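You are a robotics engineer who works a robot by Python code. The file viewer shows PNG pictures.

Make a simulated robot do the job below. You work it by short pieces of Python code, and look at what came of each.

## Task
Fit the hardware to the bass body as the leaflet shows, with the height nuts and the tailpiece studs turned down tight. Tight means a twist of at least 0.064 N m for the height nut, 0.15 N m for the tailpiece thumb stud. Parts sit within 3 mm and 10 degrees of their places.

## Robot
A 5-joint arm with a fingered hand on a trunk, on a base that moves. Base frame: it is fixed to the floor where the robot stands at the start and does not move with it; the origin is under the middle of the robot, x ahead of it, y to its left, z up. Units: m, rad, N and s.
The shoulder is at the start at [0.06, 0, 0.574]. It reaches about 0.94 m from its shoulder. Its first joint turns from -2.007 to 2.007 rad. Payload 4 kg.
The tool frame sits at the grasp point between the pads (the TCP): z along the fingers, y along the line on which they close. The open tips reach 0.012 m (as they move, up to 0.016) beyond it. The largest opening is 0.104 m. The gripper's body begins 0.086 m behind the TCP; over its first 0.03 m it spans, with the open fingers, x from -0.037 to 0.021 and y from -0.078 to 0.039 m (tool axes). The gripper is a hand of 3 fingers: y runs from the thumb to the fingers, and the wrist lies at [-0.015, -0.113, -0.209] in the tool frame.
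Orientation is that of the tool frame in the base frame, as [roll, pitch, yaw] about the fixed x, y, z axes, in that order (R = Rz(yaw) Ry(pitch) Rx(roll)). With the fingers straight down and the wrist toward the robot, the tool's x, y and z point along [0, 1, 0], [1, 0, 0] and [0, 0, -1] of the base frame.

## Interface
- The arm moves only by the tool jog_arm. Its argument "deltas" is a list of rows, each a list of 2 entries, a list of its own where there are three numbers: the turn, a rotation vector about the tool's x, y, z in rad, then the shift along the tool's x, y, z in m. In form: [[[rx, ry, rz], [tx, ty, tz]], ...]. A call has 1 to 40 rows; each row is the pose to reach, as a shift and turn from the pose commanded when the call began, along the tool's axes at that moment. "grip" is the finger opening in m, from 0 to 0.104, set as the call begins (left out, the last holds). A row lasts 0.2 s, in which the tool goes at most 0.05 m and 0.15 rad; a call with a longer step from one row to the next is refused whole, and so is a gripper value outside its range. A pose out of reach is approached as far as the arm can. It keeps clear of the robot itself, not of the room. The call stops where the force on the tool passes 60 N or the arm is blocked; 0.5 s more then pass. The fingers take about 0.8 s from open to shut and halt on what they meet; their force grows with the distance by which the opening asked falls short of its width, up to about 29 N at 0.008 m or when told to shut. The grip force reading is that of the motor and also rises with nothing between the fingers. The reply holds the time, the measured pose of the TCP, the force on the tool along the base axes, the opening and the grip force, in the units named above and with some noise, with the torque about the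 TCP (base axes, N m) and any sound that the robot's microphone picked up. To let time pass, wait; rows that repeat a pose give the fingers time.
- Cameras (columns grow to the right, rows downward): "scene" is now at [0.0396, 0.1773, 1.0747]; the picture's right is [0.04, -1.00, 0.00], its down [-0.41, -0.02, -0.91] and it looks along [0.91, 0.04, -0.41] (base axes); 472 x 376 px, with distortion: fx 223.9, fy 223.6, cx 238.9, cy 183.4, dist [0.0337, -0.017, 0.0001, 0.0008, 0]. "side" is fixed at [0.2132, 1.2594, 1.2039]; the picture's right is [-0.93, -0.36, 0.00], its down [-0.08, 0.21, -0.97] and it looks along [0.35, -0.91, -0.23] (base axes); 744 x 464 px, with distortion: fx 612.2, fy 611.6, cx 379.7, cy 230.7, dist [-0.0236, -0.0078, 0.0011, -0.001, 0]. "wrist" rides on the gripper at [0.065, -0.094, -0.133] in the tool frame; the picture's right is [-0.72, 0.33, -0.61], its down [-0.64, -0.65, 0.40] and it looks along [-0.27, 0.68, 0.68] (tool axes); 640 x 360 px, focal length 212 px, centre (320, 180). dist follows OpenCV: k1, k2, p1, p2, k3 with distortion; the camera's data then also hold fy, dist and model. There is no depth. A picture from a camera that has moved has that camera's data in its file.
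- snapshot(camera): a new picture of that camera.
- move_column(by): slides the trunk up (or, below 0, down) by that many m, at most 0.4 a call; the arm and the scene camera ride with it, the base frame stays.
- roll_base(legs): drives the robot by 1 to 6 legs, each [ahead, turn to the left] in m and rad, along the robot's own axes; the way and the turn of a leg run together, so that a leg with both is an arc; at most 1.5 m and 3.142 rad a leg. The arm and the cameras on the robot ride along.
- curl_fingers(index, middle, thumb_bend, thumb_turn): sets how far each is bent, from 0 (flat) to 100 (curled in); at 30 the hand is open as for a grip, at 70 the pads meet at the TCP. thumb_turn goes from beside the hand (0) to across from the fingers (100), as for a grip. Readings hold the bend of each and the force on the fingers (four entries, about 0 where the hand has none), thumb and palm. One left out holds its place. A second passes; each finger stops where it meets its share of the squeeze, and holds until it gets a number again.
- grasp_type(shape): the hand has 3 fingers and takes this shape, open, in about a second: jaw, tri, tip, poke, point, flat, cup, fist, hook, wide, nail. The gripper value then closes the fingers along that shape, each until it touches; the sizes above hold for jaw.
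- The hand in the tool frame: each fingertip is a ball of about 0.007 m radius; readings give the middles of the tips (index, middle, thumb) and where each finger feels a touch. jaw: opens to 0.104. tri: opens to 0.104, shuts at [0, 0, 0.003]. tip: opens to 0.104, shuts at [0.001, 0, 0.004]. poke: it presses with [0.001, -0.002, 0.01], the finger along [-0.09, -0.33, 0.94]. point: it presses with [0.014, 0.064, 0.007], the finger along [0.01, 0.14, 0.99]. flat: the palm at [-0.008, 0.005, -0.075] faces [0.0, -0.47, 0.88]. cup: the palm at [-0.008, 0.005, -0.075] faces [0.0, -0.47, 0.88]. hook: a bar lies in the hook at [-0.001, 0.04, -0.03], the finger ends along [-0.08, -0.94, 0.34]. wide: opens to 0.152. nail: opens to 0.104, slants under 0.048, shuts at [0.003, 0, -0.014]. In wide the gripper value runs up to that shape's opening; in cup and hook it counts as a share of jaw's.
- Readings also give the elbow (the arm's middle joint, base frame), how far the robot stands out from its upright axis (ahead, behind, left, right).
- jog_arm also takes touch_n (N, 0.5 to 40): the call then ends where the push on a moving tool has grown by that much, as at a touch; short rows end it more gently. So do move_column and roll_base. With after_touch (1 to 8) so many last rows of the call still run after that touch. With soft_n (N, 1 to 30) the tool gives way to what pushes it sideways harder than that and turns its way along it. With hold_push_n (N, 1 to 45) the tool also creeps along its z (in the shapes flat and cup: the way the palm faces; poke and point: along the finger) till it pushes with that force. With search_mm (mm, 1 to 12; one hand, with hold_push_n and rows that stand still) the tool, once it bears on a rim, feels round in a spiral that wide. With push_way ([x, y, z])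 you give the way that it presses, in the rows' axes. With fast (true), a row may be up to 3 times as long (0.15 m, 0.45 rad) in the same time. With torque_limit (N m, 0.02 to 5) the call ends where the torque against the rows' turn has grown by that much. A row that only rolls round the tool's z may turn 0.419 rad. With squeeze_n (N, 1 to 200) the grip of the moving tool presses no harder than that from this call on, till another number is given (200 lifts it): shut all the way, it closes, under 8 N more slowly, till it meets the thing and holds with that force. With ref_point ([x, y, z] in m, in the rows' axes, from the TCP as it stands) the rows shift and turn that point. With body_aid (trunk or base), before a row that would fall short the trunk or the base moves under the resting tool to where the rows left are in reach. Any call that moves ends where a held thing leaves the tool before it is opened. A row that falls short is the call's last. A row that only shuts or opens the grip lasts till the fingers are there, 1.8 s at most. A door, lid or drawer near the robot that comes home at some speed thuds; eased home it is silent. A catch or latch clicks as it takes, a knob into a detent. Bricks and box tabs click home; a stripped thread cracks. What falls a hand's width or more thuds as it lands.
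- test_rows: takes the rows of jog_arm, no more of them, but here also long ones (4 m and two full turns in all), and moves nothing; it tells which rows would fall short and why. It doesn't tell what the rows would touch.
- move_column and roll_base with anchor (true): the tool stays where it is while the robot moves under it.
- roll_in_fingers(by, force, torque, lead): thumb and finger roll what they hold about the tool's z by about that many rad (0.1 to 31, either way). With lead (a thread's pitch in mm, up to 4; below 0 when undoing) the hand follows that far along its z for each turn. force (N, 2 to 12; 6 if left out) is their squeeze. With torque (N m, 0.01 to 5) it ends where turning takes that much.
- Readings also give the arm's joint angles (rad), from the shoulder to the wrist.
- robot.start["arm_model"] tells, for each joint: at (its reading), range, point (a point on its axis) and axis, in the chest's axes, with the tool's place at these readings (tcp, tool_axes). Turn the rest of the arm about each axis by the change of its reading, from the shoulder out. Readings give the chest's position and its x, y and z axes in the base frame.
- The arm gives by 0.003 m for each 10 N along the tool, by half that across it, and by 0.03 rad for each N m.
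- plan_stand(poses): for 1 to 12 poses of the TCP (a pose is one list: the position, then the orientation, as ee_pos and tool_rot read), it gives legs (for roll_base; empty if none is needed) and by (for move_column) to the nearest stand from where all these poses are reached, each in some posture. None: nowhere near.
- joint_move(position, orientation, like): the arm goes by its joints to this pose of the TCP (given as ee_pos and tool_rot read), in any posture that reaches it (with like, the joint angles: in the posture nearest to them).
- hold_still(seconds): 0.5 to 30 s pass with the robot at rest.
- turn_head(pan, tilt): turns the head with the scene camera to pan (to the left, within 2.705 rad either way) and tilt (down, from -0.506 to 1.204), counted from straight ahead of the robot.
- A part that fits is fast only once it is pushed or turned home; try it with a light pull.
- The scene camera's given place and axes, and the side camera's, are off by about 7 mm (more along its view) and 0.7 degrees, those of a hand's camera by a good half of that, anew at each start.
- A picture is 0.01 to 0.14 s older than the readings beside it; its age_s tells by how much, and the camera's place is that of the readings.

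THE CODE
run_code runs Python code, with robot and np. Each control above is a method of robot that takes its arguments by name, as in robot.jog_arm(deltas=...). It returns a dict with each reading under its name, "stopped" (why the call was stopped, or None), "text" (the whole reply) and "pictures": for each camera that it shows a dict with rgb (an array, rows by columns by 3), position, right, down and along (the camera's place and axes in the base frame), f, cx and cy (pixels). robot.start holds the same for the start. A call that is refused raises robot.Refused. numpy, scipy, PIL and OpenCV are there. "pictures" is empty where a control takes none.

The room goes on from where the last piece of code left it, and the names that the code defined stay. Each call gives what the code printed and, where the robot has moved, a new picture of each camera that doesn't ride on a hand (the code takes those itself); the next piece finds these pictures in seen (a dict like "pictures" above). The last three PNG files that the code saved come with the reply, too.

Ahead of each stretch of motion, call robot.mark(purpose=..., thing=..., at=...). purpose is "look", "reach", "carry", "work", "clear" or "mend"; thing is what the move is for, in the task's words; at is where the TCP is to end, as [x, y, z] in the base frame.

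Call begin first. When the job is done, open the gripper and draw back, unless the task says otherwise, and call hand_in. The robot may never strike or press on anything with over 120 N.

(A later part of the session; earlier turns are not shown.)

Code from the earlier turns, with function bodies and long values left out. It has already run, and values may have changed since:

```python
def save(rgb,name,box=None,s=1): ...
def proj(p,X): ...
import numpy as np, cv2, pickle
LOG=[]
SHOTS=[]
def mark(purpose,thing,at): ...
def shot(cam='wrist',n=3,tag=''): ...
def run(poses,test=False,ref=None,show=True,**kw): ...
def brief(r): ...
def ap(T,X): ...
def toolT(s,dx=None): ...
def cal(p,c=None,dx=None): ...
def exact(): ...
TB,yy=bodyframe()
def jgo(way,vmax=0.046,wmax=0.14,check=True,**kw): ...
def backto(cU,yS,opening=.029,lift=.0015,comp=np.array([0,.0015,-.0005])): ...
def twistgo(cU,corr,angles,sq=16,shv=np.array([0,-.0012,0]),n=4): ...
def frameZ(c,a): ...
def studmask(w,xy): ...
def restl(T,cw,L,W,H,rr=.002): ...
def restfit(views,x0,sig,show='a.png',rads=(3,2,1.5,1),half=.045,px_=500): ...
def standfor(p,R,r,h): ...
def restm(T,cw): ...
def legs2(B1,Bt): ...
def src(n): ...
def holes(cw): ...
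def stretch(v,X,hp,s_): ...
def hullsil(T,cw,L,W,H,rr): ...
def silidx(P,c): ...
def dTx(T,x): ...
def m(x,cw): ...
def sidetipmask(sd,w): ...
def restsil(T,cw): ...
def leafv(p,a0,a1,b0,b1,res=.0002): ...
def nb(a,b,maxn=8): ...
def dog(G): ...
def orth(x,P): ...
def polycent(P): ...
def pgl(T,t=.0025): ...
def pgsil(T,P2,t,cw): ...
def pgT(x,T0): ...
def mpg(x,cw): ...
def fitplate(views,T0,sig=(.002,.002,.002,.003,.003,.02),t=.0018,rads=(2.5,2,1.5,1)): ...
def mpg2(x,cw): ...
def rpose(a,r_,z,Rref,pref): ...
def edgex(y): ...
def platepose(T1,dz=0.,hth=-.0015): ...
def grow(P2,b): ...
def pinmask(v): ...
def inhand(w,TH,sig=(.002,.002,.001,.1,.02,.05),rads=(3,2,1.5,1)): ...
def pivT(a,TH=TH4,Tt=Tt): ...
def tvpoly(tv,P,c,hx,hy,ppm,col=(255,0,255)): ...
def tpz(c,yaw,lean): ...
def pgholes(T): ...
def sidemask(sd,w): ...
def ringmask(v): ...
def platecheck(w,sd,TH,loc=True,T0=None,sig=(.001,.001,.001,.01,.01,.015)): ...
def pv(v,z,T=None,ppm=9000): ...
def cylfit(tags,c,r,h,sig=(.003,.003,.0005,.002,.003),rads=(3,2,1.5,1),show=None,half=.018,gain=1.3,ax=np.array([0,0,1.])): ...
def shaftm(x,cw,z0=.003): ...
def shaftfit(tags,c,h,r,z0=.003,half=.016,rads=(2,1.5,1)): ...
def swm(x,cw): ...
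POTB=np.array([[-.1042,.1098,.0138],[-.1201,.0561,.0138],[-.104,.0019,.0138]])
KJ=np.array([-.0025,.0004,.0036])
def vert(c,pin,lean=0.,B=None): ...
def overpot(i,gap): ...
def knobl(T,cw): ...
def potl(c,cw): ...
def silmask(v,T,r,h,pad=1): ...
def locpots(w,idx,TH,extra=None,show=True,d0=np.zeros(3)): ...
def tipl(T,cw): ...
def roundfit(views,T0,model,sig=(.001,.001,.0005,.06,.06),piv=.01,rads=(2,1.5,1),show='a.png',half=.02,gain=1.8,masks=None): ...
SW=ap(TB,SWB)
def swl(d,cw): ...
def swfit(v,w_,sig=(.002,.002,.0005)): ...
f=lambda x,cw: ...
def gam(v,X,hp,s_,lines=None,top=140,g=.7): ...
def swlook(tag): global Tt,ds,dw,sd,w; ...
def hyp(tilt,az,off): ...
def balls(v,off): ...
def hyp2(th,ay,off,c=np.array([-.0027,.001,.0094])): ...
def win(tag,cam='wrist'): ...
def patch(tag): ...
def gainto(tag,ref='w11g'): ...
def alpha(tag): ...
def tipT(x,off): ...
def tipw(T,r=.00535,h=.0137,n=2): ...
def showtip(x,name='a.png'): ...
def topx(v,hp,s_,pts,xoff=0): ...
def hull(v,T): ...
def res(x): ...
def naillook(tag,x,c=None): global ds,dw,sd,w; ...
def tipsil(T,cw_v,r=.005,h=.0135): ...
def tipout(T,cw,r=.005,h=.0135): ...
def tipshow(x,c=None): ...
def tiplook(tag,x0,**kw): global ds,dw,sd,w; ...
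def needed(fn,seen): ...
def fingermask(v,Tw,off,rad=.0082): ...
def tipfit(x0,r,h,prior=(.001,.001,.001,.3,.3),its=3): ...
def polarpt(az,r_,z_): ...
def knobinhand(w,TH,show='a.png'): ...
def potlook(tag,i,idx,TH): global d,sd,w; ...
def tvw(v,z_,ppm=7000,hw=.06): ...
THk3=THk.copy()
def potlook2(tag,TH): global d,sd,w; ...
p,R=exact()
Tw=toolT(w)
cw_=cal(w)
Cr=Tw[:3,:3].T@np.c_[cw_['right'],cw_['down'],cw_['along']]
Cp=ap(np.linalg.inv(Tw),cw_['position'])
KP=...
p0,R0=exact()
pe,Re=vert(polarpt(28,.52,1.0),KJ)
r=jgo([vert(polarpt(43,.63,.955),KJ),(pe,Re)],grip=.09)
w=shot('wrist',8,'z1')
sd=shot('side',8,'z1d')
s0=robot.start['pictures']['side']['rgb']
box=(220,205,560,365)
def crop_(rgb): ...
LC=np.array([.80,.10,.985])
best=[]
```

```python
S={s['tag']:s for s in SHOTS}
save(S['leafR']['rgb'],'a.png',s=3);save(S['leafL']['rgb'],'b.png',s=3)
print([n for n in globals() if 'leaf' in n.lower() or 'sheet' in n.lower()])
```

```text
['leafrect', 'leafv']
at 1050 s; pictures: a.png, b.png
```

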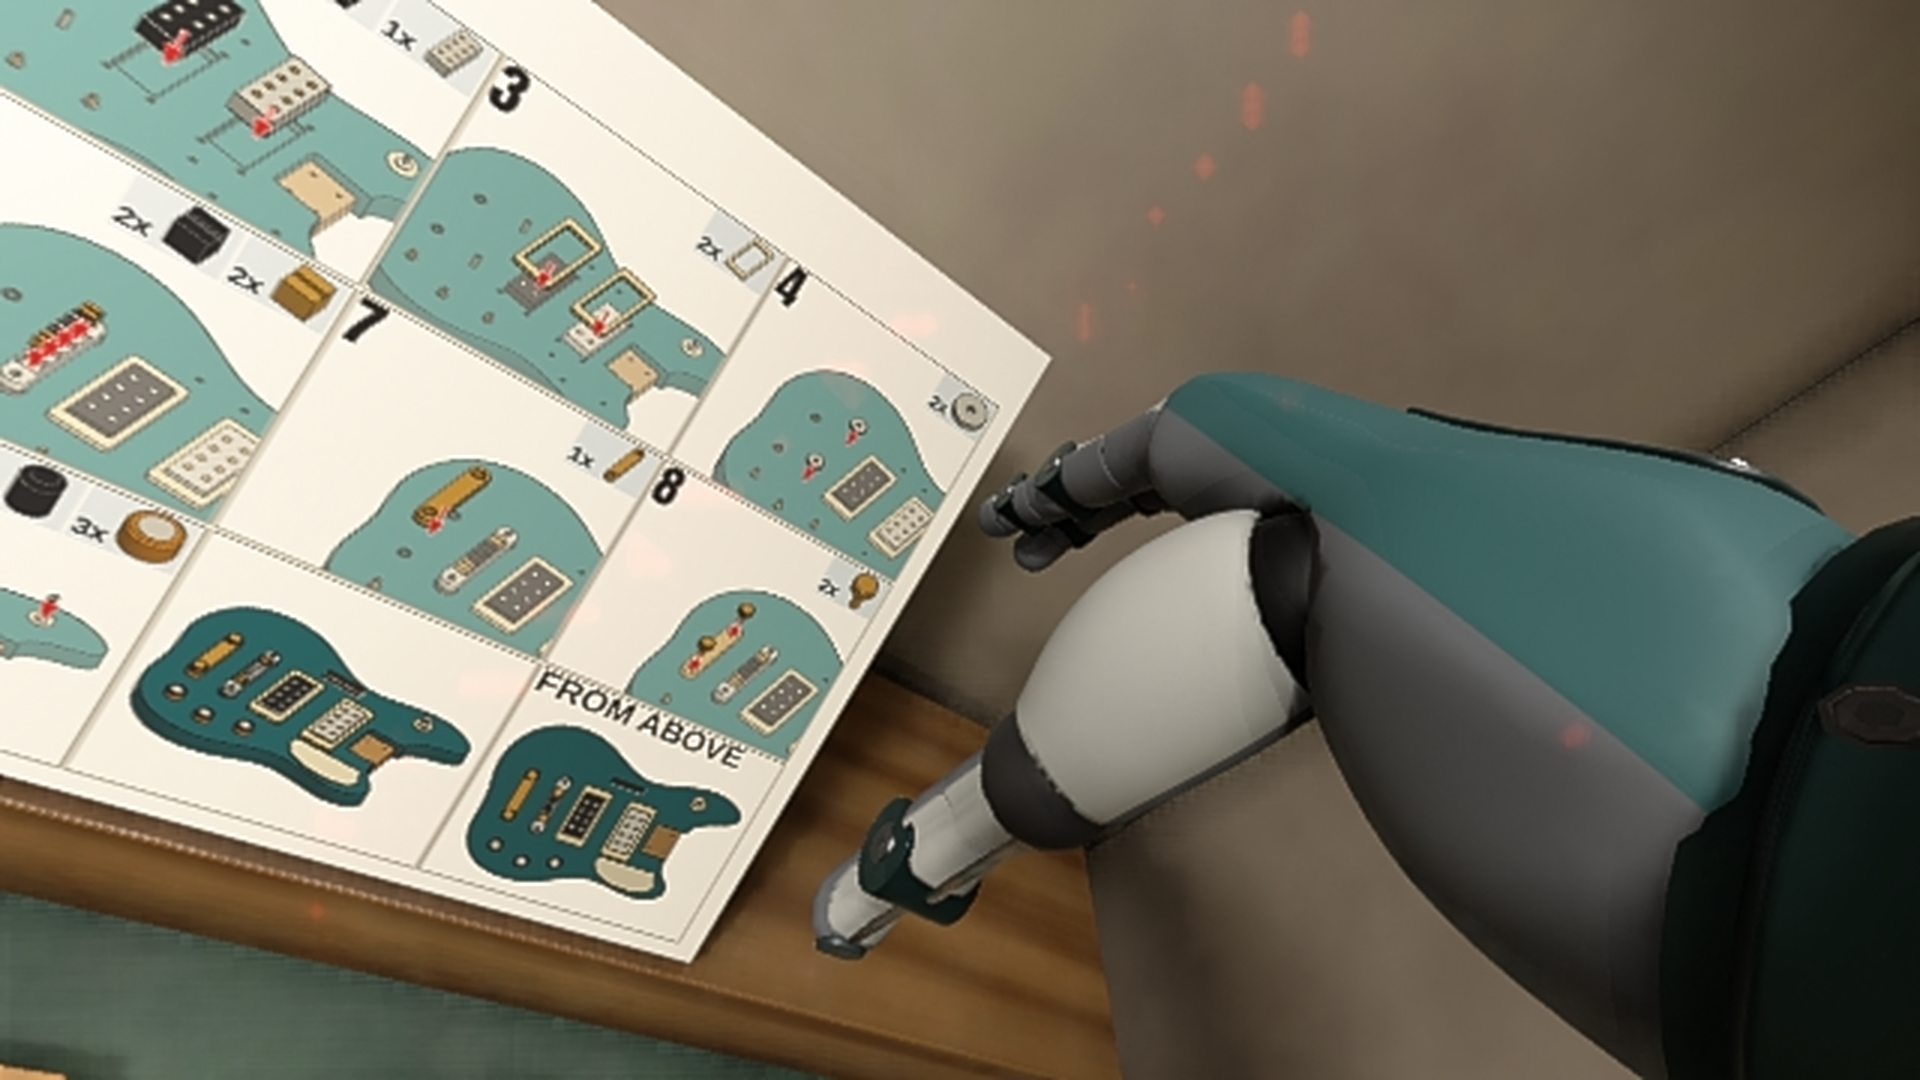

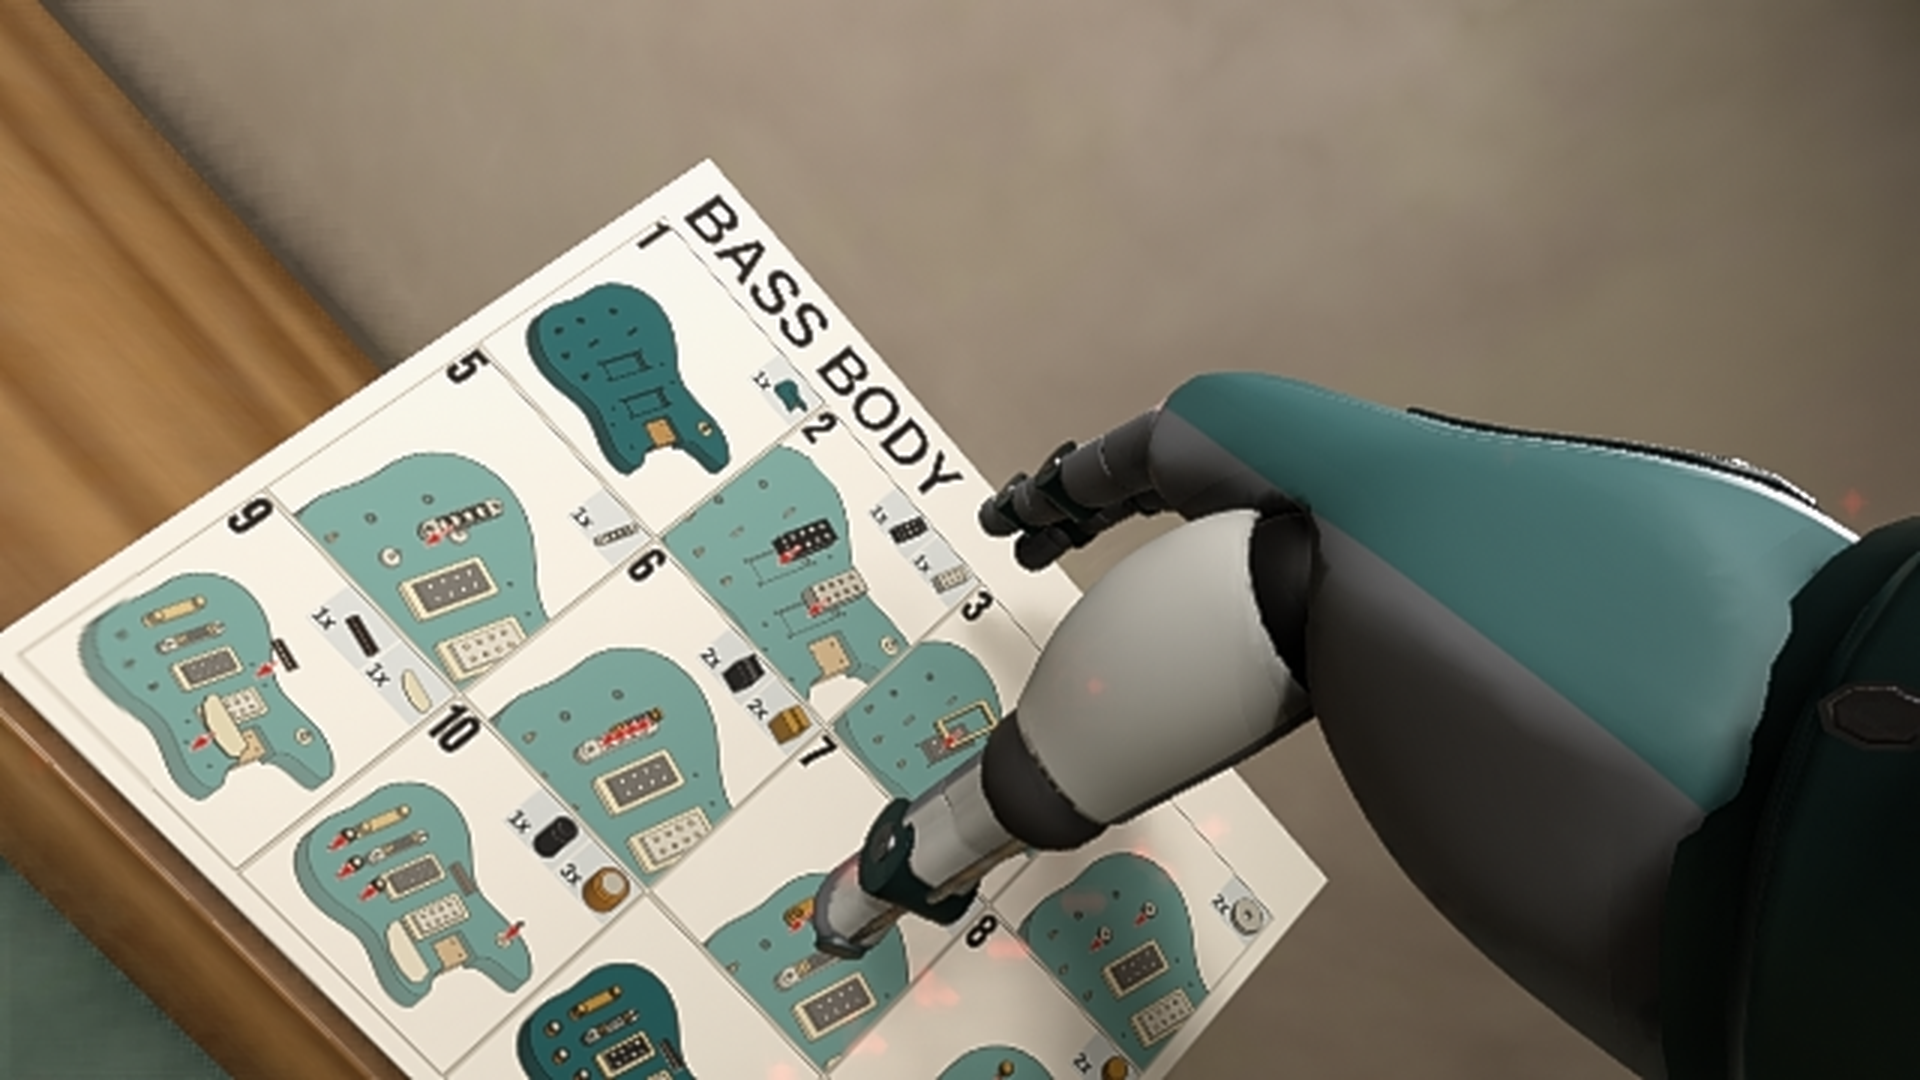

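```python
for r_ in LOG:
    h_=[l for l in r_['text'].split('\n') if 'heard' in l]
    if h_: print(r_['t'],h_,r_['ee_pos'])
F_=[(round(float(np.linalg.norm(r_['contact_force'])),1),r_['t']) for r_ in LOG if 'contact_force' in r_];print(sorted(F_)[-6:])
print([(r_['t'],r_['stopped'][:90]) for r_ in LOG if r_.get('stopped') and 'as much as was asked' not in r_['stopped']])
for i in range(3):
    x,im=cylfit([w,sd] if i==2 else [w],ap(TB,POTB[i])-[0,0,.0118],.012,.0144,sig=(.0006,.0006,.002,.0002,.0002));print(i,np.round((x[:3]-ap(TB,POTB[i]))*1e3,1))
```

```text
112.0 ['heard: snap'] [0.6349, 0.8187, 0.8797]
148.8 ['heard: snap'] [0.6275, 0.7326, 0.8816]
861.6 ['heard: snap'] [0.715, 0.7798, 0.8894]
933.4 ['heard: snap'] [0.5374, 0.7078, 0.8811]
947.4 ['heard: snap'] [0.5306, 0.9433, 0.8816]
984.5 ['heard: snap'] [0.7212, 0.6387, 0.8746]
1015.5 ['heard: snap'] [0.512, 0.8875, 0.8807]
1043.8 ['heard: snap'] [0.5232, 0.835, 0.8808]
[(10.9, 104.1), (10.9, 335.8), (14.9, 513.0), (17.0, 856.9), (19.8, 148.8), (21.3, 112.0)]
[(296.9, 'it turns too hard, or the strokes slip, at about 0.02 N m'), (330.4, 'the wrist has no room to roll'), (431.3, 'it turns too hard, or the strokes slip, at about 0.09 N m'), (709.6, 'it turns too hard, or the strokes slip, at about 0.12 N m'), (814.7, 'it turns too hard, or the strokes slip, at about 0.14 N m'), (886.8, 'stopped in row 10: the held thing left the tool; the commanded pose is now the measured on')]
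   n 123 med px 0.13 x [532.76 939.07 867.42  12.08  14.45] +- [0.2  0.55 0.46 0.07 0.16]
0 [  0.6  -0.2 -10.7]
   n 123 med px 0.18 x [513.92 886.28 867.08  12.27  14.33] +- [0.19 0.54 0.54 0.07 0.17]
1 [  0.3  -0.1 -11. ]
   n 242 med px 0.20 x [527.24 831.58 866.7   12.33  14.31] +- [0.06 0.08 0.14 0.05 0.16]
2 [  0.2   0.1 -11.4]
at 1050 s; pictures: none, as the robot has not moved
```

Request:
hand_in()

```text
Handed in.
```

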